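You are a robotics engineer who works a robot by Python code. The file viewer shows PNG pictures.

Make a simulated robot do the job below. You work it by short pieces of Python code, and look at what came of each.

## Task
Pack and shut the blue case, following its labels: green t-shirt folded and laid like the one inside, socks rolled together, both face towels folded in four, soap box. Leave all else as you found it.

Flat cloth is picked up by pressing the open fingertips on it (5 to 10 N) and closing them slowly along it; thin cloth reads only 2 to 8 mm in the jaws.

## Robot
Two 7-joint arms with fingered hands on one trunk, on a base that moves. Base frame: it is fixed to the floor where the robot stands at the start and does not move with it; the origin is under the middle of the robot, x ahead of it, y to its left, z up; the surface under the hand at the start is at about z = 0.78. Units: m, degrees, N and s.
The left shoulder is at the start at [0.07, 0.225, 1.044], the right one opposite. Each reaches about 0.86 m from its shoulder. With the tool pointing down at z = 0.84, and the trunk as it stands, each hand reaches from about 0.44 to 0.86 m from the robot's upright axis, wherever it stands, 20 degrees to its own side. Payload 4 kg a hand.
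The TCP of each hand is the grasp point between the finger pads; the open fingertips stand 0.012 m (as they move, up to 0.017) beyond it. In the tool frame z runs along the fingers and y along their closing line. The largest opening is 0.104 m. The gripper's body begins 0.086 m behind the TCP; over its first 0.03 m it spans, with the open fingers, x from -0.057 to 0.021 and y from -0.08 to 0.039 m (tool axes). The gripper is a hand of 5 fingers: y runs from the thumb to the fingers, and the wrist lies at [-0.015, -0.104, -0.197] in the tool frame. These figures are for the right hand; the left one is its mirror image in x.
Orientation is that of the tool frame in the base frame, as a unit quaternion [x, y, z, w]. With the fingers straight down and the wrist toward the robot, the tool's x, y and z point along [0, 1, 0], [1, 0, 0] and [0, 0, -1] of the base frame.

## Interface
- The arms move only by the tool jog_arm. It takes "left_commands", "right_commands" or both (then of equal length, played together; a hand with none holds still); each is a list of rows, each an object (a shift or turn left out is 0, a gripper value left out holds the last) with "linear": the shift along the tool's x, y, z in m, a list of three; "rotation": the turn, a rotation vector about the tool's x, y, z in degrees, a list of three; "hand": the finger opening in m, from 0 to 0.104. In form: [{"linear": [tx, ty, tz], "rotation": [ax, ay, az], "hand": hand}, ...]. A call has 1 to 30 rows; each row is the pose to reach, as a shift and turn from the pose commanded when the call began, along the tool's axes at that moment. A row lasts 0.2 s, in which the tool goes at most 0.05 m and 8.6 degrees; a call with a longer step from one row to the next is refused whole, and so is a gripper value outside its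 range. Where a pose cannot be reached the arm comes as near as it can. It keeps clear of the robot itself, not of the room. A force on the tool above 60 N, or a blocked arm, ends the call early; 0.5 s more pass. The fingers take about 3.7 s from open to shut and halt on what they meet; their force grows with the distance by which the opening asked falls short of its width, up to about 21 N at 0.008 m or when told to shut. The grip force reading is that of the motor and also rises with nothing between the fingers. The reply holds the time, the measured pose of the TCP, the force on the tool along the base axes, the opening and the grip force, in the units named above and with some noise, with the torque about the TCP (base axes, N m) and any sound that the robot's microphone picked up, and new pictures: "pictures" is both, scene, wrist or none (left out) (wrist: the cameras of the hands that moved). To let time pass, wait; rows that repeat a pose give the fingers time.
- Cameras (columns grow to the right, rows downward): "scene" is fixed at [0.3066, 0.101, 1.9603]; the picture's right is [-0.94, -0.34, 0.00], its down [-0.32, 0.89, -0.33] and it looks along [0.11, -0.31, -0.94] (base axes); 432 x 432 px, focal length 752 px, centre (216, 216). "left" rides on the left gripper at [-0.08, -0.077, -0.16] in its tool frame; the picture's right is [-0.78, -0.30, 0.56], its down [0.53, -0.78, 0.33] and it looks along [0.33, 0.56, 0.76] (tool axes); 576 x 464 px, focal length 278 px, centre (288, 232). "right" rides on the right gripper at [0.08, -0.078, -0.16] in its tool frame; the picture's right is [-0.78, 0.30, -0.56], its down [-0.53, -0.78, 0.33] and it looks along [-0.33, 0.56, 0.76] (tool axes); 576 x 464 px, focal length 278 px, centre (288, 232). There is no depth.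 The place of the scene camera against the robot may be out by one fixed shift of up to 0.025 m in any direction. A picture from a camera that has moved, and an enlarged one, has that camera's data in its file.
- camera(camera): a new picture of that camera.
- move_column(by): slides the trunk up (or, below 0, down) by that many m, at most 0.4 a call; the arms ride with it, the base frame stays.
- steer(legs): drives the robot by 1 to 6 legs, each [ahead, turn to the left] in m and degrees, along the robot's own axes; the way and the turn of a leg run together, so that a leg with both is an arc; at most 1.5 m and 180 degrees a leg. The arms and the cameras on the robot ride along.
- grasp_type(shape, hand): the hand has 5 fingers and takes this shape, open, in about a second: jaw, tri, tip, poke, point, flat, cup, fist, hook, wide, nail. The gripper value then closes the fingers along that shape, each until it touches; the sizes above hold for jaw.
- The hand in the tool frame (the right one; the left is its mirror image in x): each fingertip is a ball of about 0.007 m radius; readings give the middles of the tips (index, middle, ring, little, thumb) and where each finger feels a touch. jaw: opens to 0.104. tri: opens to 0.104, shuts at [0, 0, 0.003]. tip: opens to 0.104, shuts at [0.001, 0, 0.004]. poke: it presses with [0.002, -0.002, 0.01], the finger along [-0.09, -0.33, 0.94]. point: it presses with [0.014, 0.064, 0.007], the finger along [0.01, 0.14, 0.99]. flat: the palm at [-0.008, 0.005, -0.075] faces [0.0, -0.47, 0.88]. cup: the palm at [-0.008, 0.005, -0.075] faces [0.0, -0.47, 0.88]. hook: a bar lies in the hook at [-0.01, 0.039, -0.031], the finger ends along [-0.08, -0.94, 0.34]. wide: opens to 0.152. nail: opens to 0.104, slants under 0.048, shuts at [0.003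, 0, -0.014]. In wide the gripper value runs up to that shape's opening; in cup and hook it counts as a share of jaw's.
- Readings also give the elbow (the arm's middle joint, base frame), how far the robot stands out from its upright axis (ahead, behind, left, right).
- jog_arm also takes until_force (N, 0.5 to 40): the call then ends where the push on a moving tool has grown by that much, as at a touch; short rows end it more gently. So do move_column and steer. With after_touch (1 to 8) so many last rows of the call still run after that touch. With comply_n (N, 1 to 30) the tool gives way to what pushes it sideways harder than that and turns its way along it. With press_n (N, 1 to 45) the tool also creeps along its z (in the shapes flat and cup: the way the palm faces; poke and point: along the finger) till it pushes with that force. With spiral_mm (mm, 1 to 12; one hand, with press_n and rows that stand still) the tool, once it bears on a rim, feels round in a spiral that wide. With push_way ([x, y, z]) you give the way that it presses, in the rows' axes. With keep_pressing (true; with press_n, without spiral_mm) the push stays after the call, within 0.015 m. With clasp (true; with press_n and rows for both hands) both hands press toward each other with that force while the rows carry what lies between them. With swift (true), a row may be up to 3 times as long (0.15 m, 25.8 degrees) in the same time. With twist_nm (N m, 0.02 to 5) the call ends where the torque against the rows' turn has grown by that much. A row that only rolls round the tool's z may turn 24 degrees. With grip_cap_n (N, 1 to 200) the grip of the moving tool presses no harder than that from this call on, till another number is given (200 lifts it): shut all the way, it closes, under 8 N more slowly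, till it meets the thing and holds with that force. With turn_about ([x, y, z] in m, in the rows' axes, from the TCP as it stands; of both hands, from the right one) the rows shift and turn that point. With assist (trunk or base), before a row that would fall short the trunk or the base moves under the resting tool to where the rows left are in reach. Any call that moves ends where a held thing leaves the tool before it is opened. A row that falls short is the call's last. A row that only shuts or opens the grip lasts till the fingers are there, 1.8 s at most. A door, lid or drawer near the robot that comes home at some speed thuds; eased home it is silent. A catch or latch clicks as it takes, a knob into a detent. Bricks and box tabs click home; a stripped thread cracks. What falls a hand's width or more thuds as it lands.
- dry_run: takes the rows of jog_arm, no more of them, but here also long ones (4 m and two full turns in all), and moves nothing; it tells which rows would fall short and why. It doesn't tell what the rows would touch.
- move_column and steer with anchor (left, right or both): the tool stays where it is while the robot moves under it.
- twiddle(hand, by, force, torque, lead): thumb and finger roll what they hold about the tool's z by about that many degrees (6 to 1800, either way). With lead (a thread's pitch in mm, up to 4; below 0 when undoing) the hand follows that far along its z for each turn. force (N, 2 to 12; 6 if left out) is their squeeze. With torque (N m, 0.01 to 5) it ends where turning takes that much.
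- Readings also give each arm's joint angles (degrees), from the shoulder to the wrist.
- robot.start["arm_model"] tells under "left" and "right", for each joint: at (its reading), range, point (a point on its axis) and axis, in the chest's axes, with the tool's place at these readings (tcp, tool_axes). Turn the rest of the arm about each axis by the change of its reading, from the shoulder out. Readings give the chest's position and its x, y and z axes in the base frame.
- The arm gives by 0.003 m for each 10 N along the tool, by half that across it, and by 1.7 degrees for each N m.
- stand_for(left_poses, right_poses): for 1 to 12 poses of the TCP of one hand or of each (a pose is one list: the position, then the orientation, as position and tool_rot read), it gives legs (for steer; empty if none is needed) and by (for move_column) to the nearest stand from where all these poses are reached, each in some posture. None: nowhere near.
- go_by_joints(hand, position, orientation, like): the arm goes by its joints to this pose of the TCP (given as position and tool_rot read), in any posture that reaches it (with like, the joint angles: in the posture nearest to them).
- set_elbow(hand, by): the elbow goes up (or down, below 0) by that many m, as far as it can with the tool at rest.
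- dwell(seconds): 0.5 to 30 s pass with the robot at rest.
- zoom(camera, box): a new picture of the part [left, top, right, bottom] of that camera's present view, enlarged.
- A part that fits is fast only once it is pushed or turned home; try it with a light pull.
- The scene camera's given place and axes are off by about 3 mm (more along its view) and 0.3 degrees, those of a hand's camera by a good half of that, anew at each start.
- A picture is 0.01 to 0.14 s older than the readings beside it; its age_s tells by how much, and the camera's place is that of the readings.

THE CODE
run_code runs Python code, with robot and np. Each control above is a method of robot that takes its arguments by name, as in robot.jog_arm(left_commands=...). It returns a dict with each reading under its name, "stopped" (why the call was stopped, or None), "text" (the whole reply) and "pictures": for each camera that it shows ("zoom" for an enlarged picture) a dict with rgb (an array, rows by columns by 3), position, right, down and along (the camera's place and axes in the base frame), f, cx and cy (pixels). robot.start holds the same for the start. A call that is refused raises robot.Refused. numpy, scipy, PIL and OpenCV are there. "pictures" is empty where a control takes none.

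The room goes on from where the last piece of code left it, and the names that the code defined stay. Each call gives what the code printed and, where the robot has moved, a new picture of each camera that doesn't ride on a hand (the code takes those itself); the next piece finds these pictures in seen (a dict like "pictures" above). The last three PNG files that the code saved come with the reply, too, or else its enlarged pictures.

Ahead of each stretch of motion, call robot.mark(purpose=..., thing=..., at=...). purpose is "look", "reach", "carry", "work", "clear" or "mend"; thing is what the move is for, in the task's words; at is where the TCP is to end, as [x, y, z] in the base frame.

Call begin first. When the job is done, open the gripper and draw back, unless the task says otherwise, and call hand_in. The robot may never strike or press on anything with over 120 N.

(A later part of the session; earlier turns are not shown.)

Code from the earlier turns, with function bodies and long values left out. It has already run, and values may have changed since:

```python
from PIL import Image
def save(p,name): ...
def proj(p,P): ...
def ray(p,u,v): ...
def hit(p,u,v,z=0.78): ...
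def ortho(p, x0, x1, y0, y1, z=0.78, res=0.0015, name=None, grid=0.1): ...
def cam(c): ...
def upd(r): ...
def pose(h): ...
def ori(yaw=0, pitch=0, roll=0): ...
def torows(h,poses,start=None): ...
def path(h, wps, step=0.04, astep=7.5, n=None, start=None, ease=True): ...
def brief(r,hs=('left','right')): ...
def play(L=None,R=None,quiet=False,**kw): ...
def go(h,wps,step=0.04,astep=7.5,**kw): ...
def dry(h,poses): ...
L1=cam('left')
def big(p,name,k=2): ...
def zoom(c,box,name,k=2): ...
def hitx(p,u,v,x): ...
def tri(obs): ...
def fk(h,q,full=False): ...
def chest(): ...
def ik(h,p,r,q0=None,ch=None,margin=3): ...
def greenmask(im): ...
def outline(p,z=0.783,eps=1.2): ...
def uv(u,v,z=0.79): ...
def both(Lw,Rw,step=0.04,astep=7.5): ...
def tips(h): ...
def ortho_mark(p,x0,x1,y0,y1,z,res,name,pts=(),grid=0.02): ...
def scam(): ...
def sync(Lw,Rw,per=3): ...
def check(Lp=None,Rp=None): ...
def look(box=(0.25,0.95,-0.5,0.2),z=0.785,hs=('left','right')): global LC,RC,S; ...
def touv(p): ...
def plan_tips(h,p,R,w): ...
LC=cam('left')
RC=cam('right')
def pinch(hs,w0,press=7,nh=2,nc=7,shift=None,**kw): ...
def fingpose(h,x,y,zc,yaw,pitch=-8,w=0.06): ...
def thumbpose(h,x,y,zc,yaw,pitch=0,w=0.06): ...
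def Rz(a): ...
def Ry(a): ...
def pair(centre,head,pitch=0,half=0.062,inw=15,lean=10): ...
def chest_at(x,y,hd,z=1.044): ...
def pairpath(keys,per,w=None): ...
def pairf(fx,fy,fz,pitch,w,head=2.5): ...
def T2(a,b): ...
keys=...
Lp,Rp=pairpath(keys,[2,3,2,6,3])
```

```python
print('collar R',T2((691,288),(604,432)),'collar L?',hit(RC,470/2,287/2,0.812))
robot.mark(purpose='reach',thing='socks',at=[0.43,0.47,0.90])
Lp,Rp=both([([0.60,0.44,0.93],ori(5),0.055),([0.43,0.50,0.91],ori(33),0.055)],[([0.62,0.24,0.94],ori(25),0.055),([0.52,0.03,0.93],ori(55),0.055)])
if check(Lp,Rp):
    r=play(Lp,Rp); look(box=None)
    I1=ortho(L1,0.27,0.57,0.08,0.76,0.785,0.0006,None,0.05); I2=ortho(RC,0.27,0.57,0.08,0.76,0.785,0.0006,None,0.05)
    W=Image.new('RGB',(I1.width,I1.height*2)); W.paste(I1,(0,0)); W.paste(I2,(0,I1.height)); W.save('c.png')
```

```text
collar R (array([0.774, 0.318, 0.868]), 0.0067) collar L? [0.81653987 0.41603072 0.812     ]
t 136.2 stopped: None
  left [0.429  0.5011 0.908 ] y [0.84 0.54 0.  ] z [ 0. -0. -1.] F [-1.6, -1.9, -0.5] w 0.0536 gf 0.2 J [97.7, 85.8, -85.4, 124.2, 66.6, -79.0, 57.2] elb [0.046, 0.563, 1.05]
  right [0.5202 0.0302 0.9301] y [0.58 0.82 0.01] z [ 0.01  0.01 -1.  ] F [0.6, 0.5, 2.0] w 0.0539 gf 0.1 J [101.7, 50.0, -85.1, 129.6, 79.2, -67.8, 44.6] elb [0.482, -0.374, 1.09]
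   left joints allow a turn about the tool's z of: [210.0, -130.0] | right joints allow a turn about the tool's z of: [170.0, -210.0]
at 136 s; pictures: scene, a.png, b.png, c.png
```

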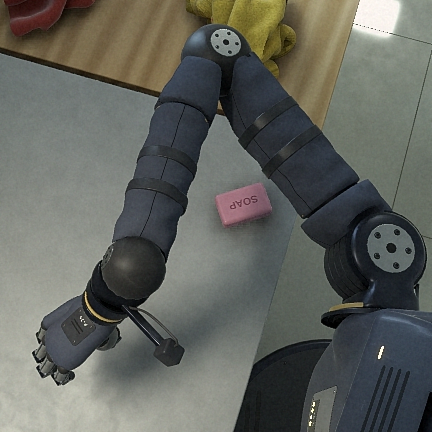

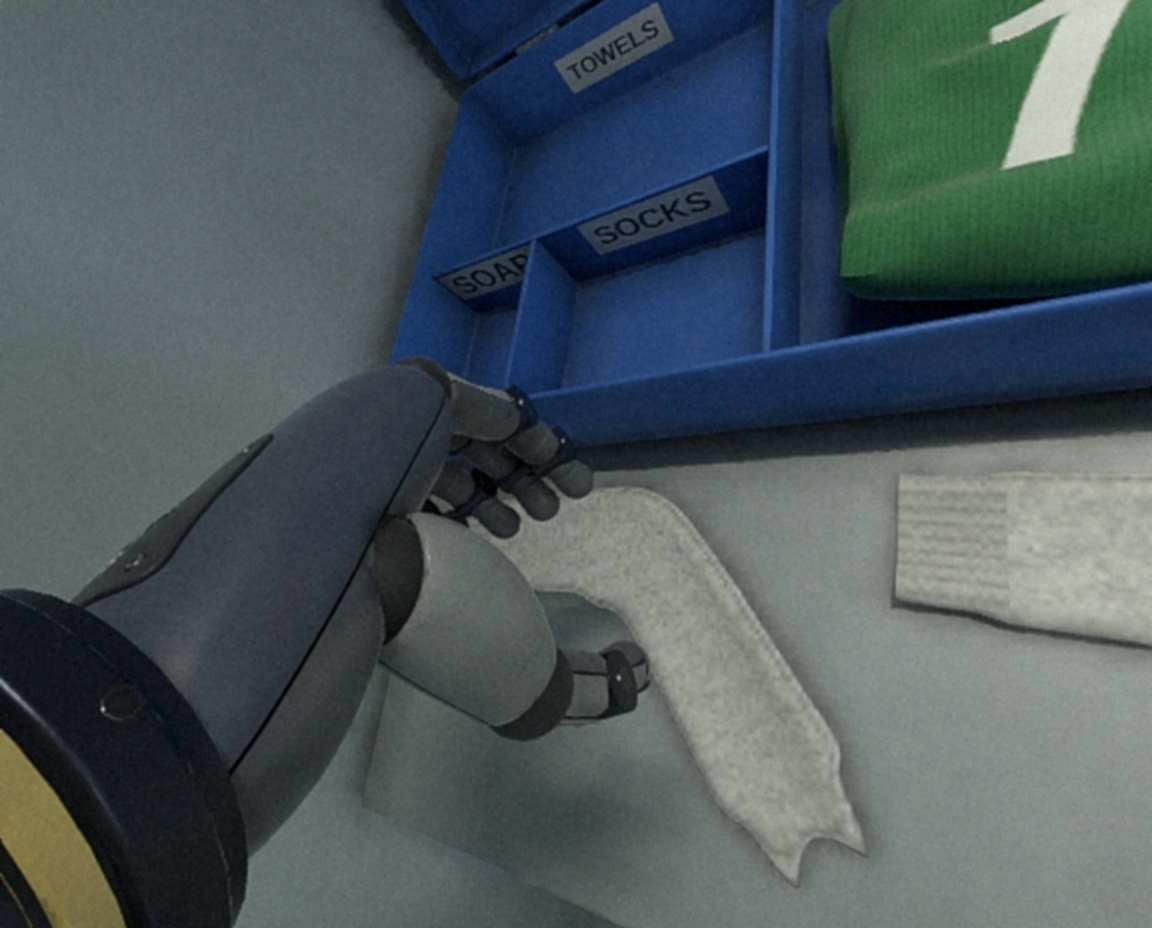

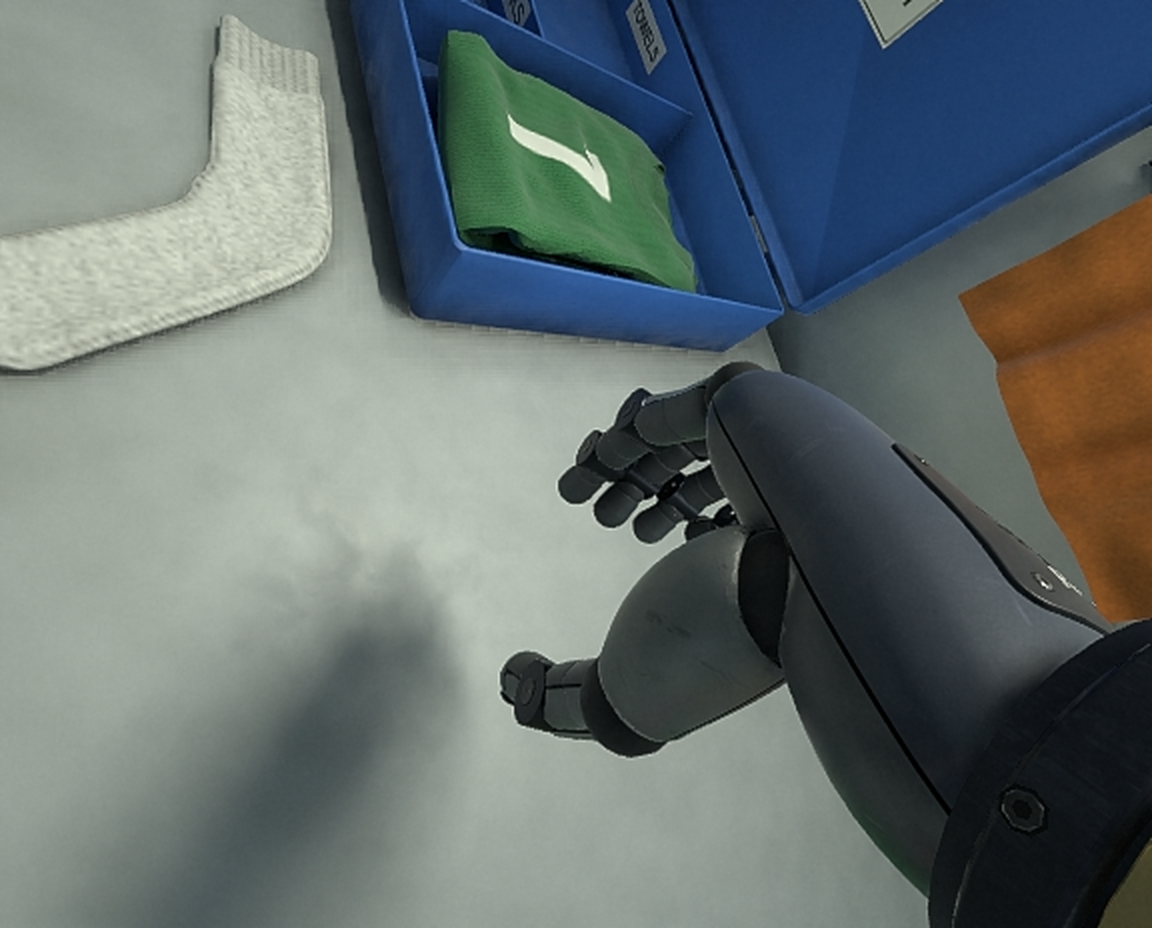

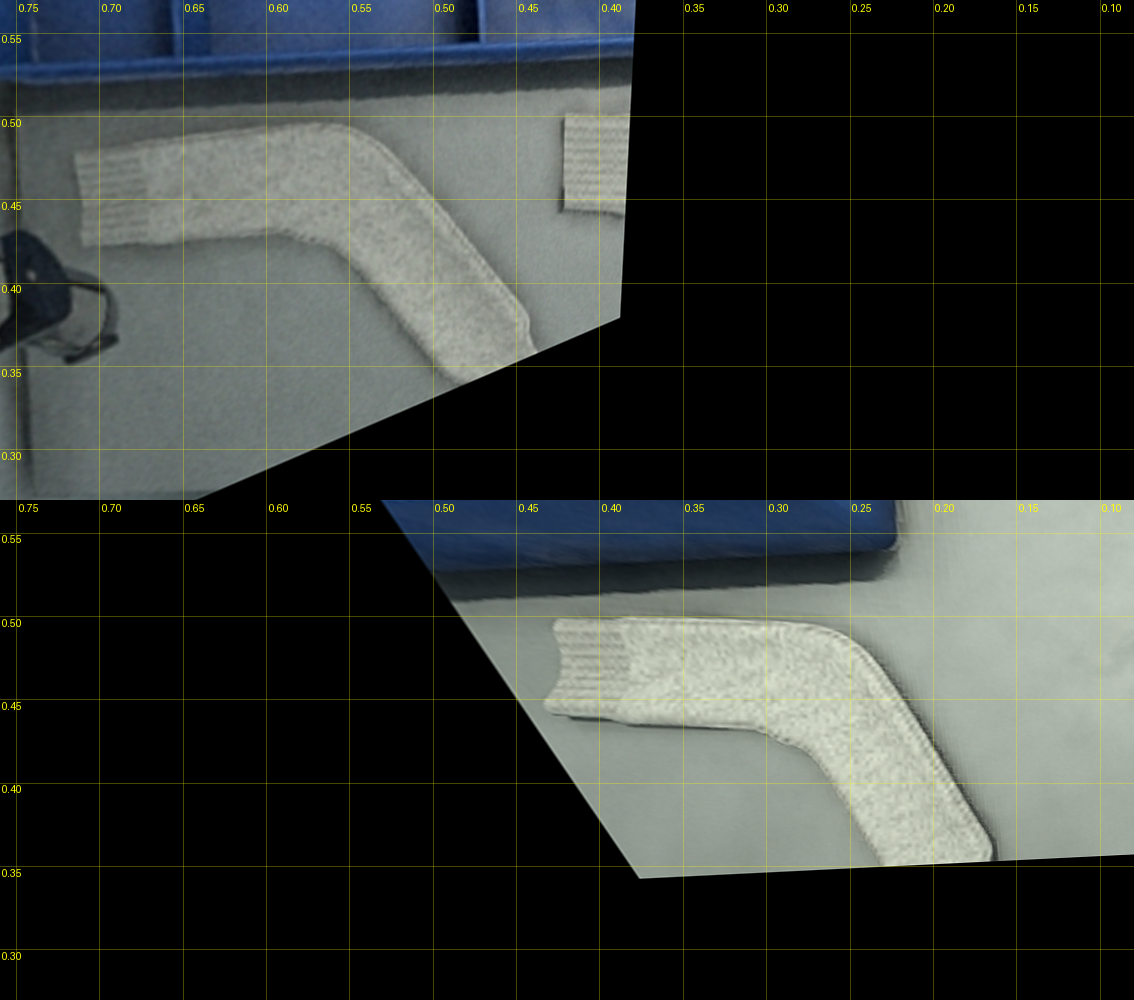

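```python
PL=np.array([0.387,0.481,0.80]); PR=np.array([0.438,0.287,0.80])
Ia=ortho_mark(LC,0.29,0.56,0.36,0.66,0.786,0.0004,'a.png',plan_tips('left',PL,ori(40),0.05))
Ib=ortho_mark(RC,0.29,0.56,0.13,0.45,0.786,0.0004,'b.png',plan_tips('right',PR,ori(66),0.096))
Lp,Rp=both([(PL+[0,0,0.03],ori(40),0.05),(PL,ori(40),0.05)],[(PR+[0.005,-0.02,0.06],ori(66),0.096),(PR,ori(66),0.096)],step=0.035)
print(len(Lp),check(Lp,Rp))
```

```text
11 True
at 136 s; pictures: scene, a.png, b.png
```

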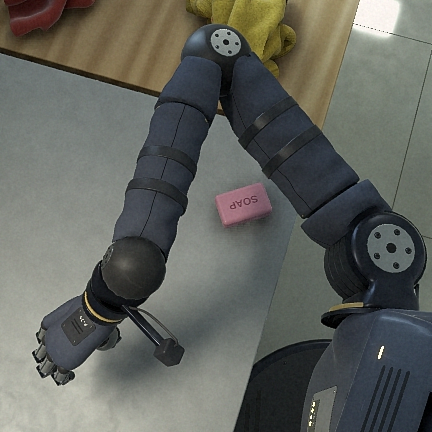

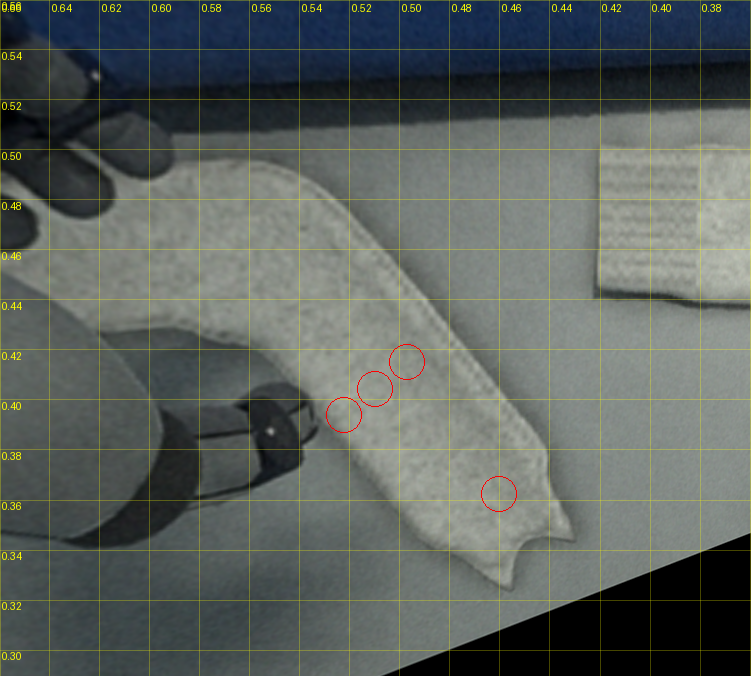

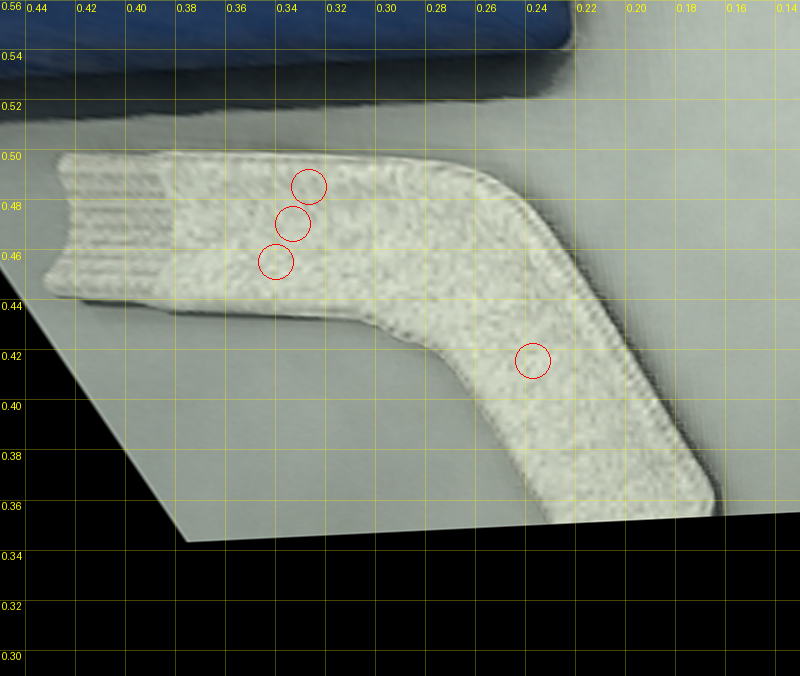

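```python
PL=np.array([0.387,0.477,0.798]); PR=np.array([0.438,0.287,0.798])
Lp,Rp=both([(PL+[0,0,0.03],ori(40),0.05),(PL,ori(40),0.05)],[(PR+[0.005,-0.02,0.06],ori(66),0.096),(PR,ori(66),0.096)],step=0.035)
robot.mark(purpose='reach',thing='socks',at=PL.tolist())
r=play(Lp,Rp)
z=pose('right')[0][2]
Rp=path('right',[([0.445,0.10,z],ori(63)),([0.52,0.0,z],ori(52)),([0.586,-0.028,z],ori(42))],step=0.03)
rr_=[{'linear':[0,0,0]}]*2+torows('right',Rp)
n=len(rr_); ll_=[{'linear':[0,0,0],'hand':0.05}]*3+[{'linear':[0,0,0],'hand':round(max(0,0.05*(1-i/8)),4)} for i in range(1,n-2)]
if check(None,Rp):
    robot.mark(purpose='work',thing='socks',at=[0.586,-0.028,float(z)])
    r=upd(robot.jog_arm(left_commands=ll_,right_commands=rr_,press_n=6)); brief(r); look()
```

```text
t 139.1 stopped: None
  left [0.3877 0.4765 0.7983] y [ 0.76  0.64 -0.  ] z [-0. -0. -1.] F [-1.2, -1.9, -0.6] w 0.0496 gf 0.1 J [84.6, 89.8, -95.1, 134.8, 46.1, -72.5, 78.9] elb [0.024, 0.56, 1.039]
  right [0.4364 0.286  0.7963] y [ 0.4   0.91 -0.01] z [-0.01 -0.01 -1.  ] F [-0.2, 1.7, -1.6] w 0.0936 gf 0.0 J [88.8, 1.2, -97.2, 100.9, 56.9, -61.0, 58.6] elb [0.521, -0.101, 1.033]
   left joints allow a turn about the tool's z of: [240.0, -90.0] | right joints allow a turn about the tool's z of: [70.0, -110.0]
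t 142.7 stopped: None
  left [0.3882 0.4762 0.7924] y [0.76 0.64 0.01] z [ 0.01  0.   -1.  ] F [-1.3, -2.0, 7.2] w 0.0078 gf 21.0 J [83.4, 89.6, -95.6, 134.6, 44.2, -71.3, 80.0] elb [0.025, 0.5599, 1.038]
  right [ 0.5843 -0.028   0.7923] y [0.74 0.67 0.01] z [ 0.    0.01 -1.  ] F [-2.1, 0.9, 4.7] w 0.0897 gf 0.2 J [87.1, 58.6, -97.7, 125.6, 54.5, -55.6, 50.9] elb [0.457, -0.413, 1.03]
   left joints allow a turn about the tool's z of: [240.0, -90.0] | right joints allow a turn about the tool's z of: [120.0, -210.0]
at 143 s; pictures: scene, a.png, b.png, c.png
```

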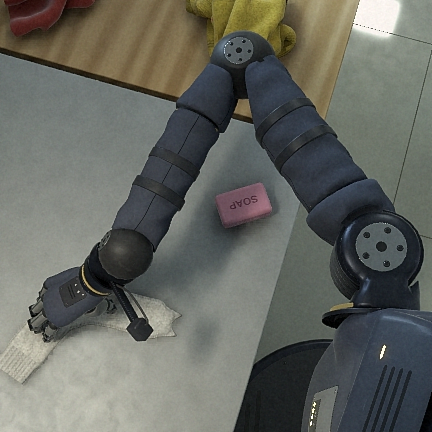

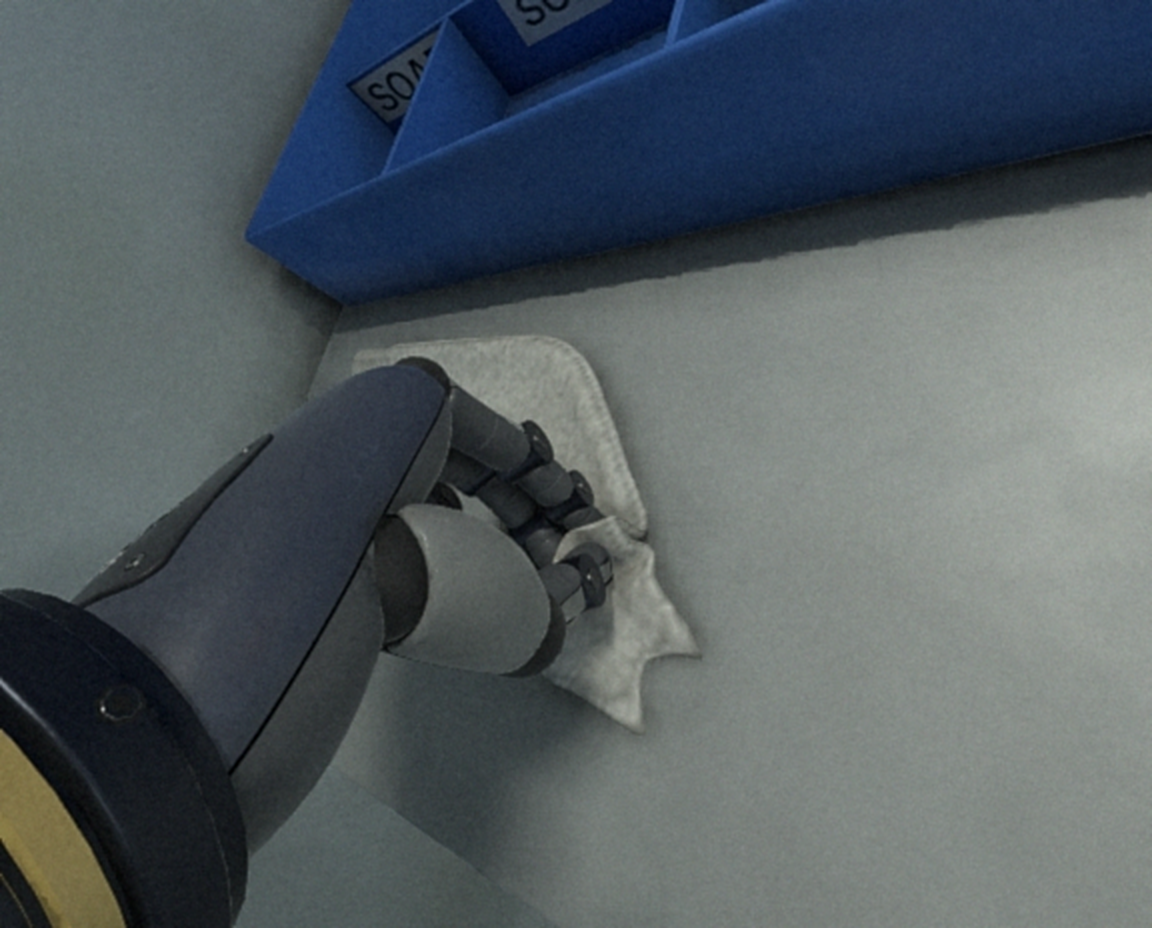

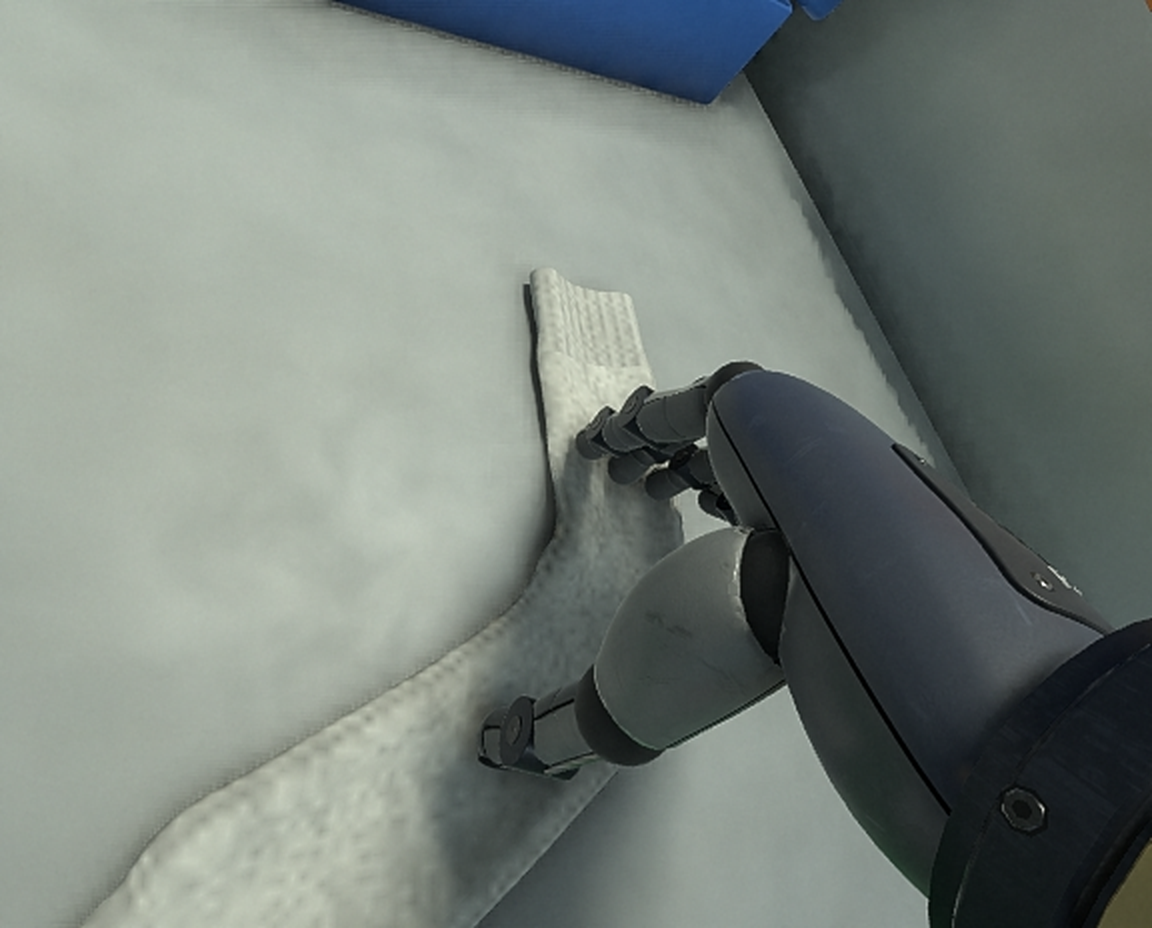

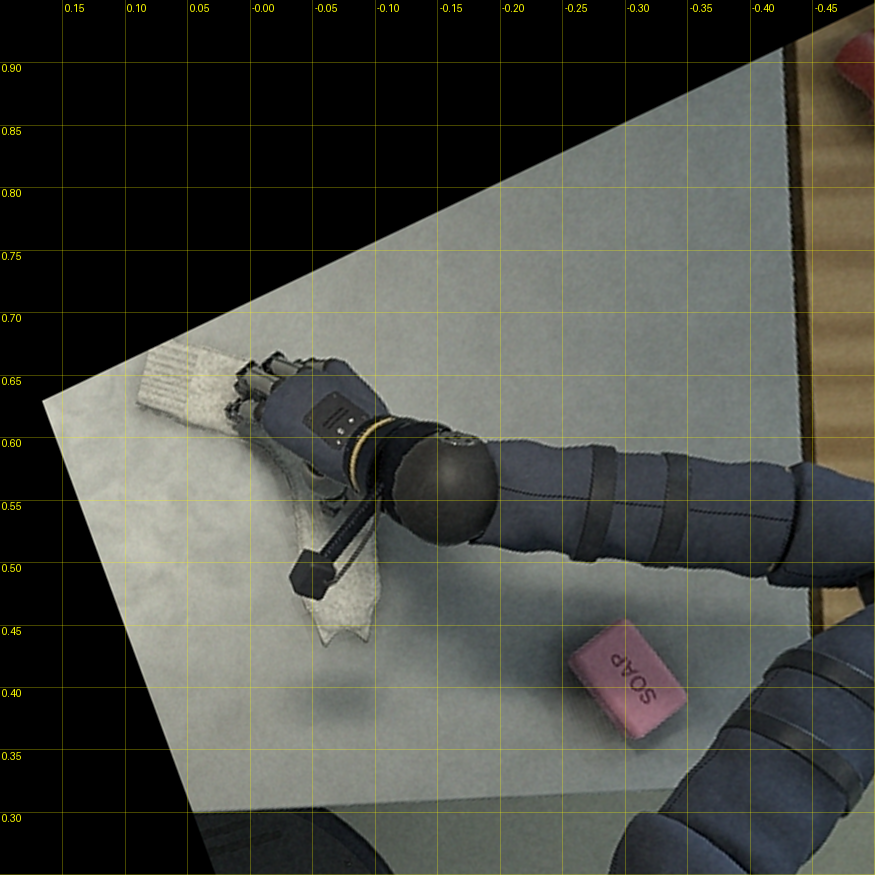

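```python
Lw=[([0.392,0.476,0.84],ori(40)),([0.42,0.47,0.97],ori(35)),([0.47,0.36,1.10],ori(20,8)),([0.56,0.15,1.115],ori(12,12))]
Rw=[([0.584,-0.033,0.83],ori(42)),([0.60,-0.12,0.90],ori(55),0.055),([0.61,-0.22,0.93],ori(75,8),0.055),([0.61,-0.27,0.93],ori(85,12),0.055)]
Lp,Rp=sync(Lw,Rw,[3,4,5,6])
if check(Lp,Rp):
    robot.mark(purpose='carry',thing='socks, one onto the other',at=[0.48,-0.07,0.81])
    r=play(Lp,Rp); look()
```

```text
t 150.2 stopped: None
  left [0.5631 0.1498 1.1093] y [0.96 0.21 0.2 ] z [ 0.19  0.04 -0.98] F [-0.3, -1.0, 0.5] w 0.0029 gf 21.3 J [116.2, 23.1, -75.0, 104.9, 72.1, -98.4, 75.7] elb [0.327, 0.415, 1.185]
  right [ 0.6118 -0.2711  0.9275] y [0.09 0.98 0.2 ] z [ 0.01  0.2  -0.98] F [-0.8, 1.6, -0.1] w 0.0548 gf 0.1 J [92.6, 87.5, -82.8, 94.1, 134.2, -77.4, -64.2] elb [0.3231, -0.508, 1.047]
   left joints allow a turn about the tool's z of: [160.0, -110.0] | right joints allow a turn about the tool's z of: [220.0, -120.0]
at 151 s; pictures: scene, a.png, b.png, c.png
```

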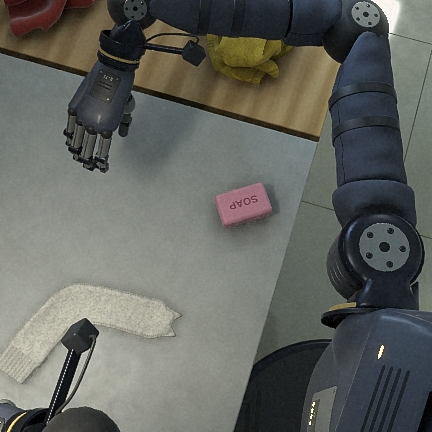

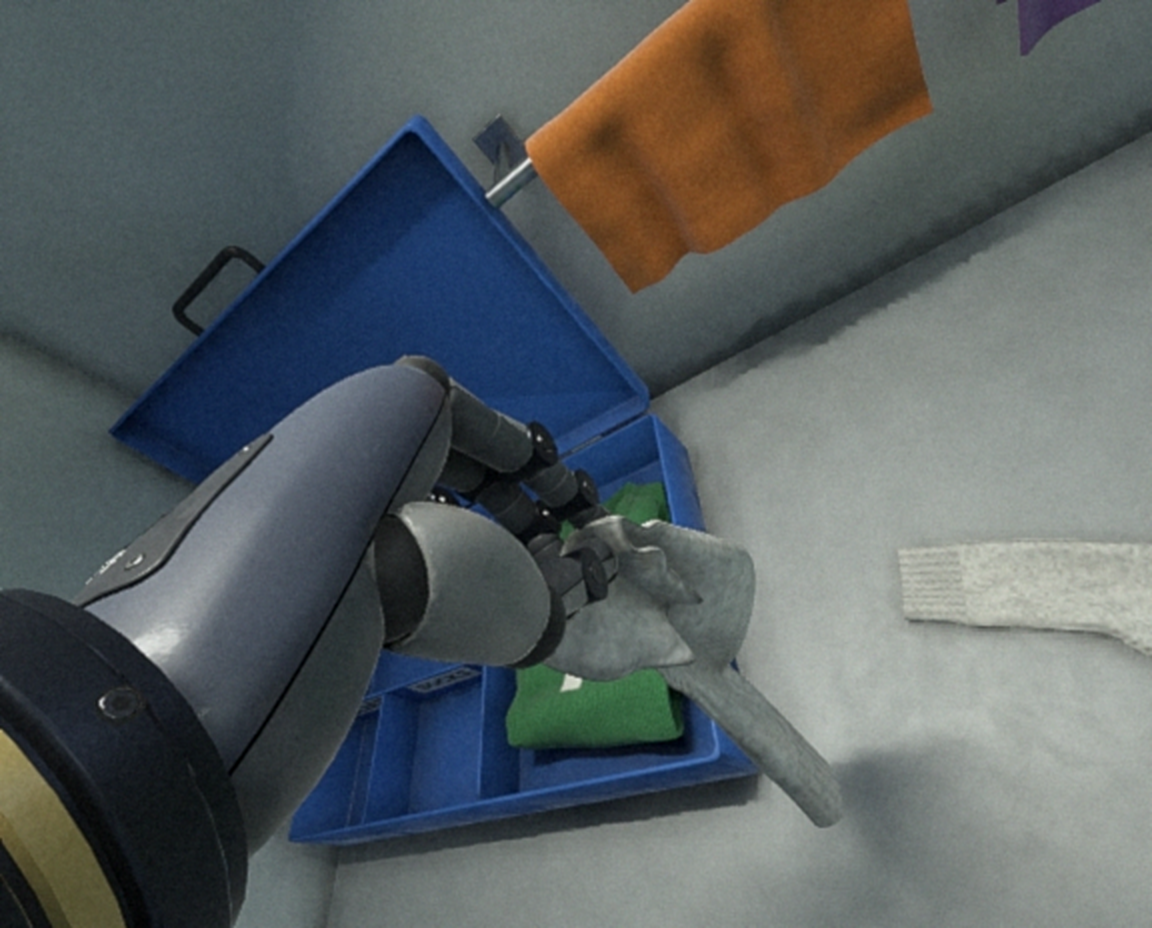

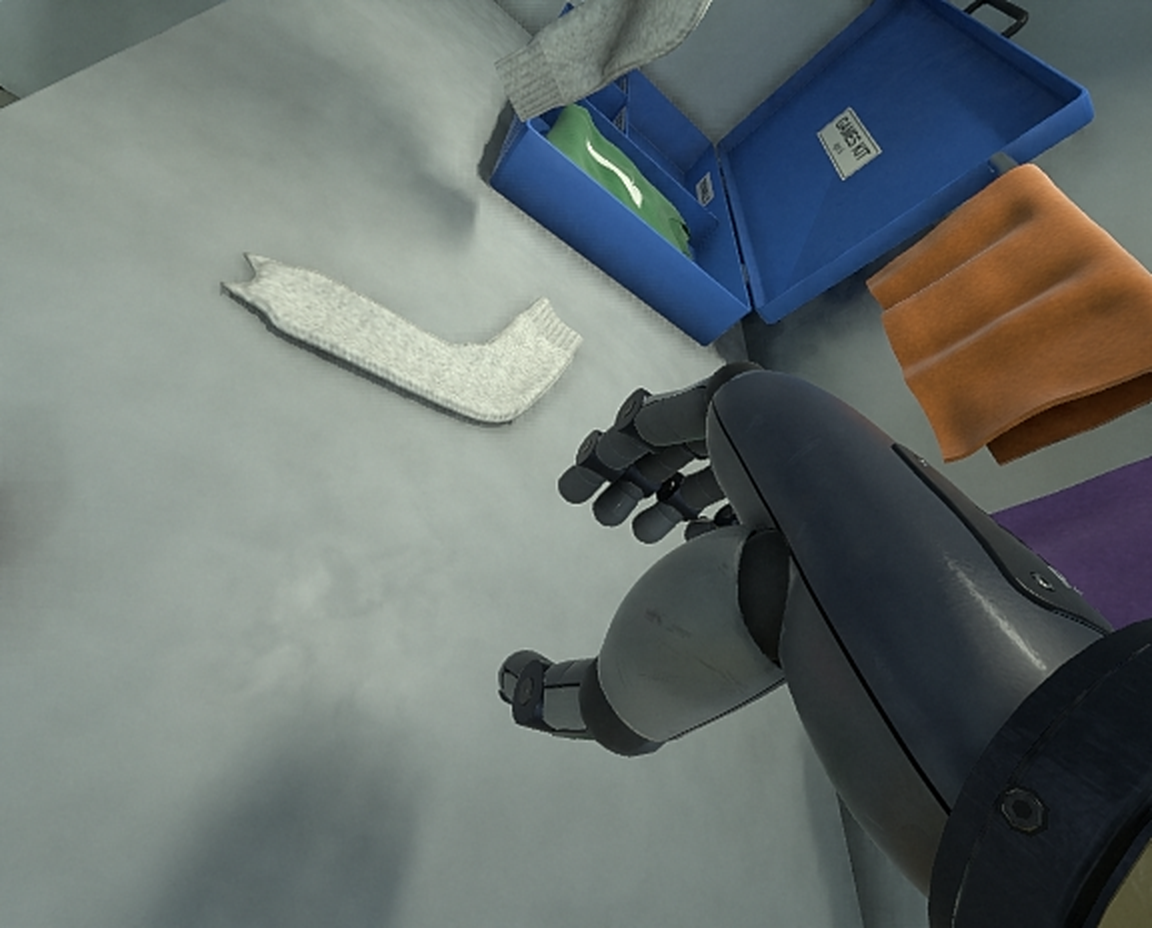

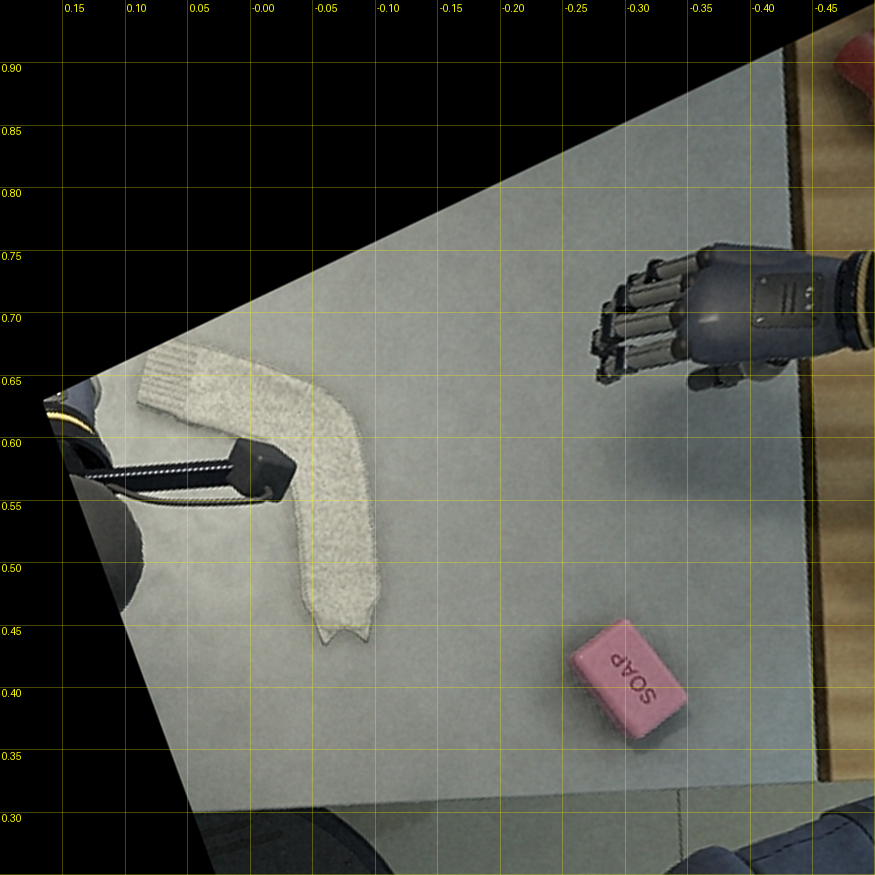

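```python
LR4,RR4=LC,RC
for a,b in [((822,827),(497,65)),((838,812),(522,121)),((832,775),(522,121)),((752,570),(710,10))]: print(T2(a,b))
zoom('left',[320,240,440,420],'a.png'); zoom('right',[220,0,380,100],'b.png');
```

```text
(array([0.498, 0.154, 0.901]), 0.0007)
(array([0.521, 0.15 , 0.88 ]), 0.0141)
(array([0.529, 0.148, 0.882]), 0.0054)
(array([0.592, 0.12 , 1.028]), 0.0071)
at 153 s; pictures: a.png, b.png
```

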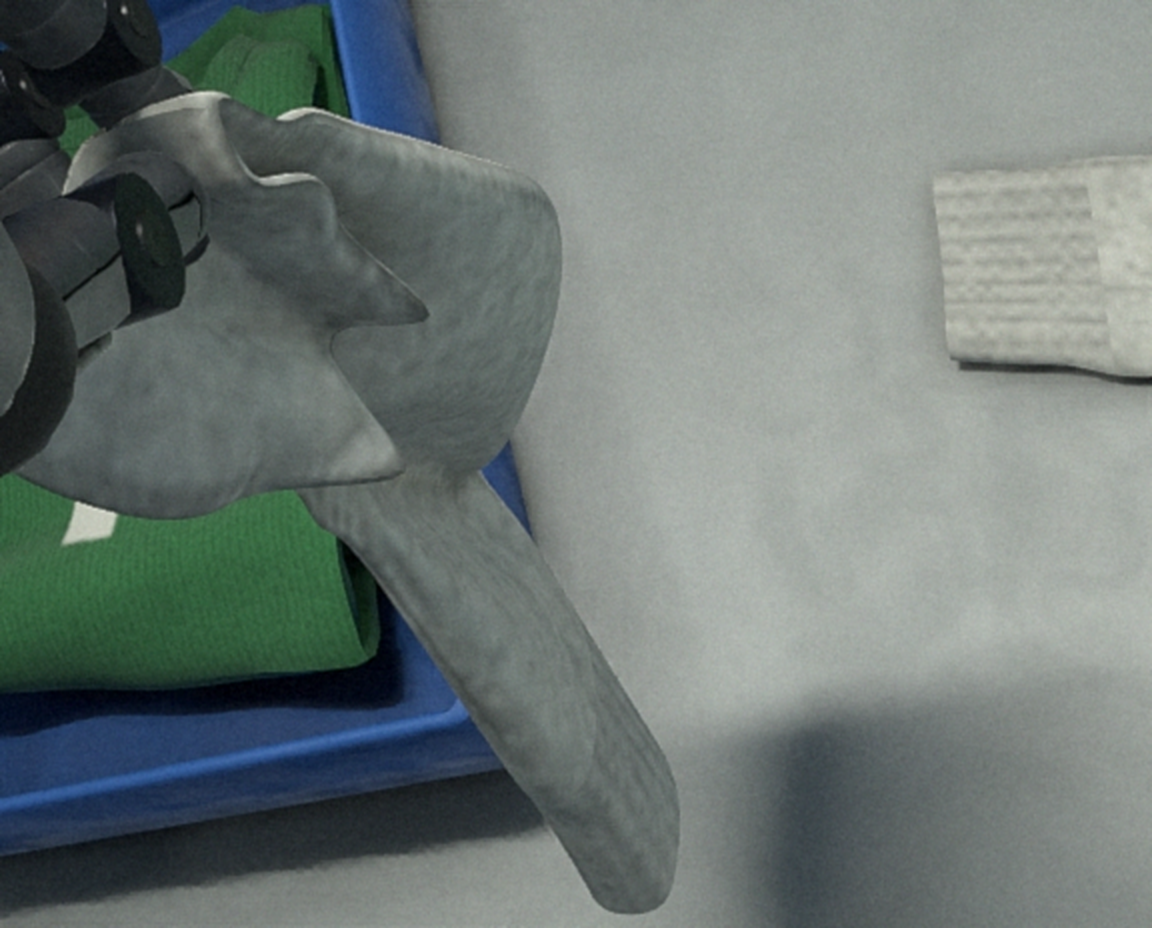

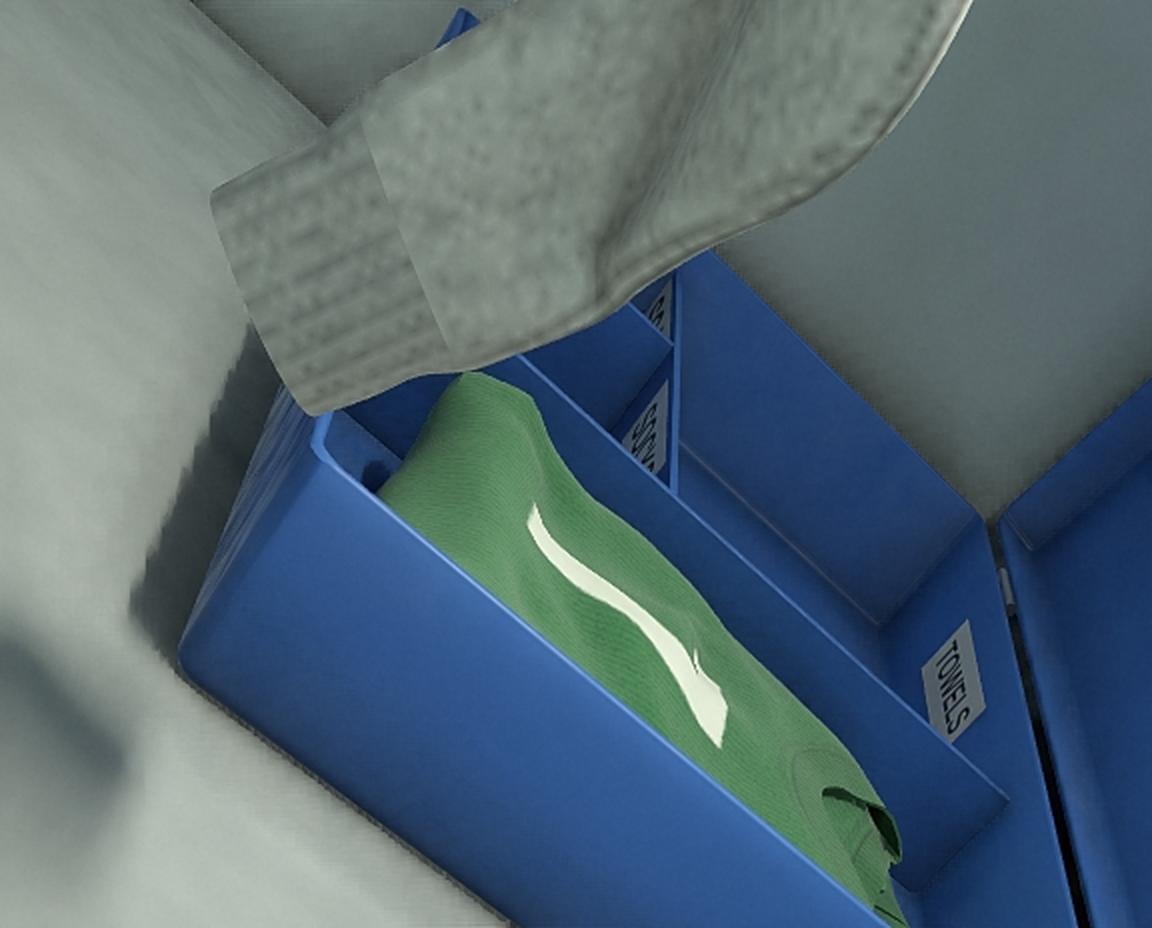

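```python
Lw=[([0.66,0.115,1.075],ori(8,12)),([0.708,0.088,1.028],ori(4,12)),([0.668,0.052,0.995],ori(4,8)),([0.612,0.003,0.925],ori(4,4))]
Lp,_=sync(Lw,None,[4,4,3,4])
if check(Lp,None):
    r=play(Lp,None); look()
```

```text
t 156.5 stopped: None
  left [0.6123 0.0029 0.9244] y [0.99 0.07 0.07] z [ 0.07  0.   -1.  ] F [-1.4, -0.6, -1.3] w 0.0029 gf 20.7 J [99.8, 1.3, -87.7, 93.5, 59.2, -85.9, 82.5] elb [0.406, 0.308, 1.1]
   left joints allow a turn about the tool's z of: [140.0, -60.0]
at 157 s; pictures: scene, a.png, b.png, c.png
```

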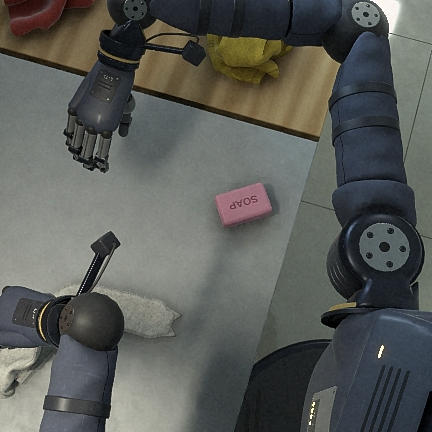

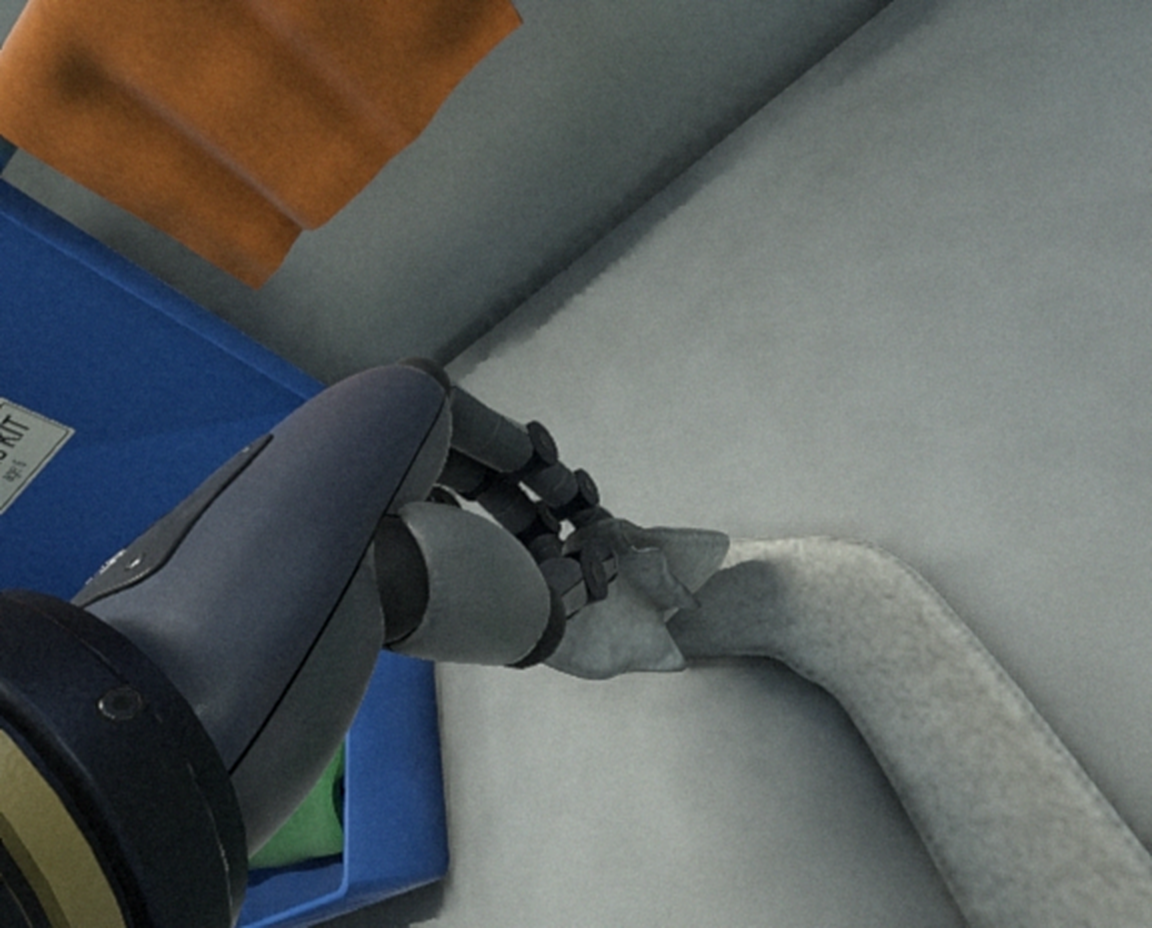

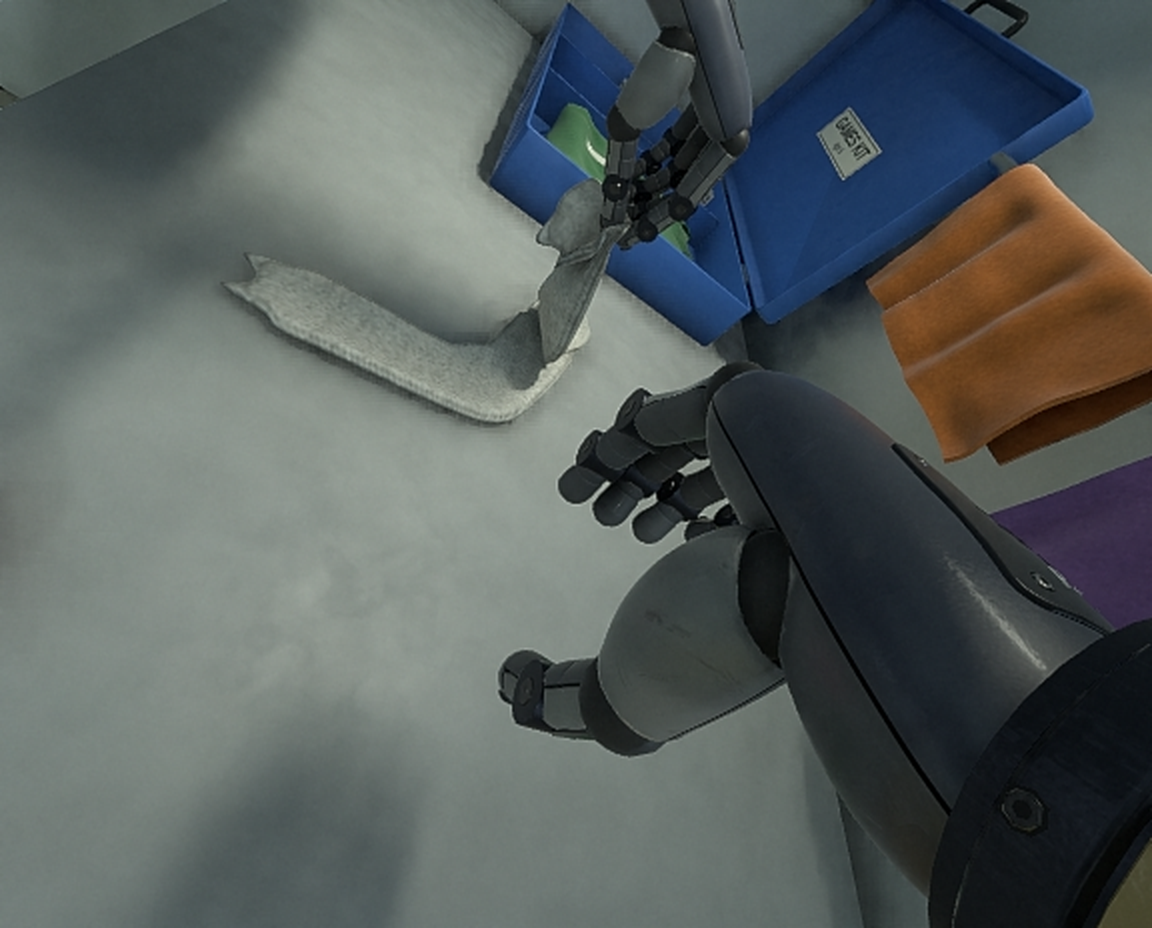

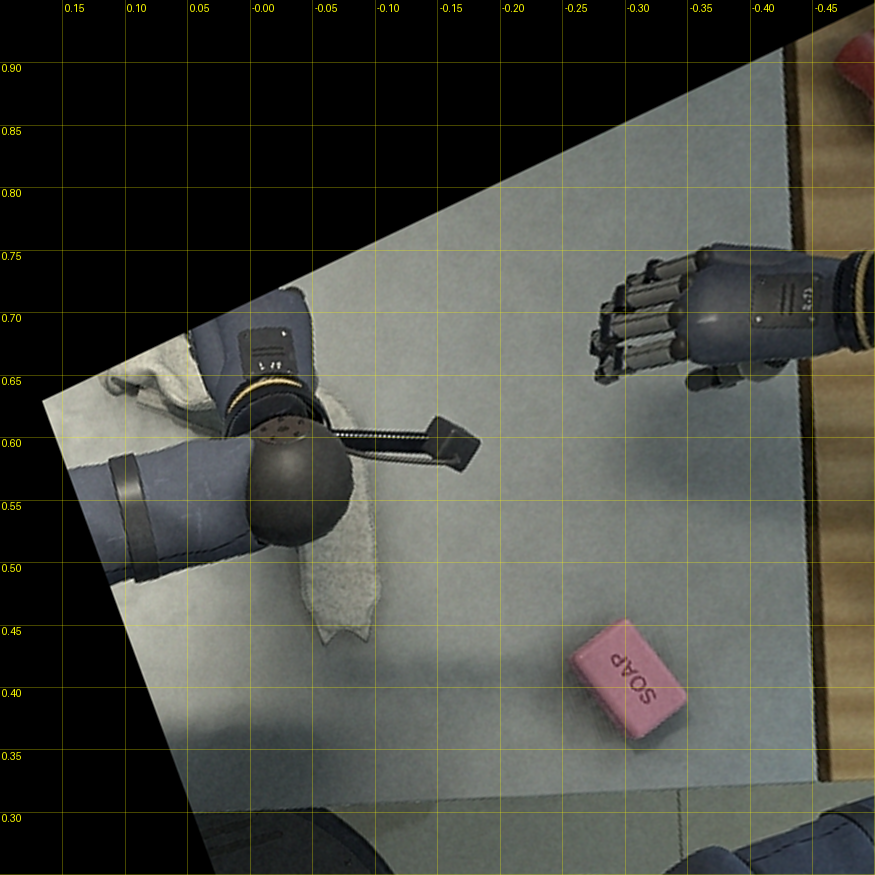

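```python
Lw=[([0.572,-0.045,0.868],ori(4,2)),([0.535,-0.068,0.825],ori(4,0)),([0.518,-0.072,0.806],ori(4,0))]
Lp,_=sync(Lw,None,[4,3,3])
if check(Lp,None):
    r=play(Lp,None); look()
    zoom('right',[90,100,320,240],'b.png')
```

```text
t 159.8 stopped: None
  left [ 0.5171 -0.0696  0.8065] y [ 1.    0.07 -0.  ] z [-0.    0.01 -1.  ] F [-1.1, -2.0, 0.6] w 0.0027 gf 20.8 J [85.8, -9.3, -93.6, 100.3, 48.8, -93.7, 98.1] elb [0.418, 0.248, 1.017]
   left joints allow a turn about the tool's z of: [160.0, -30.0]
at 160 s; pictures: scene, a.png, c.png, b.png
```

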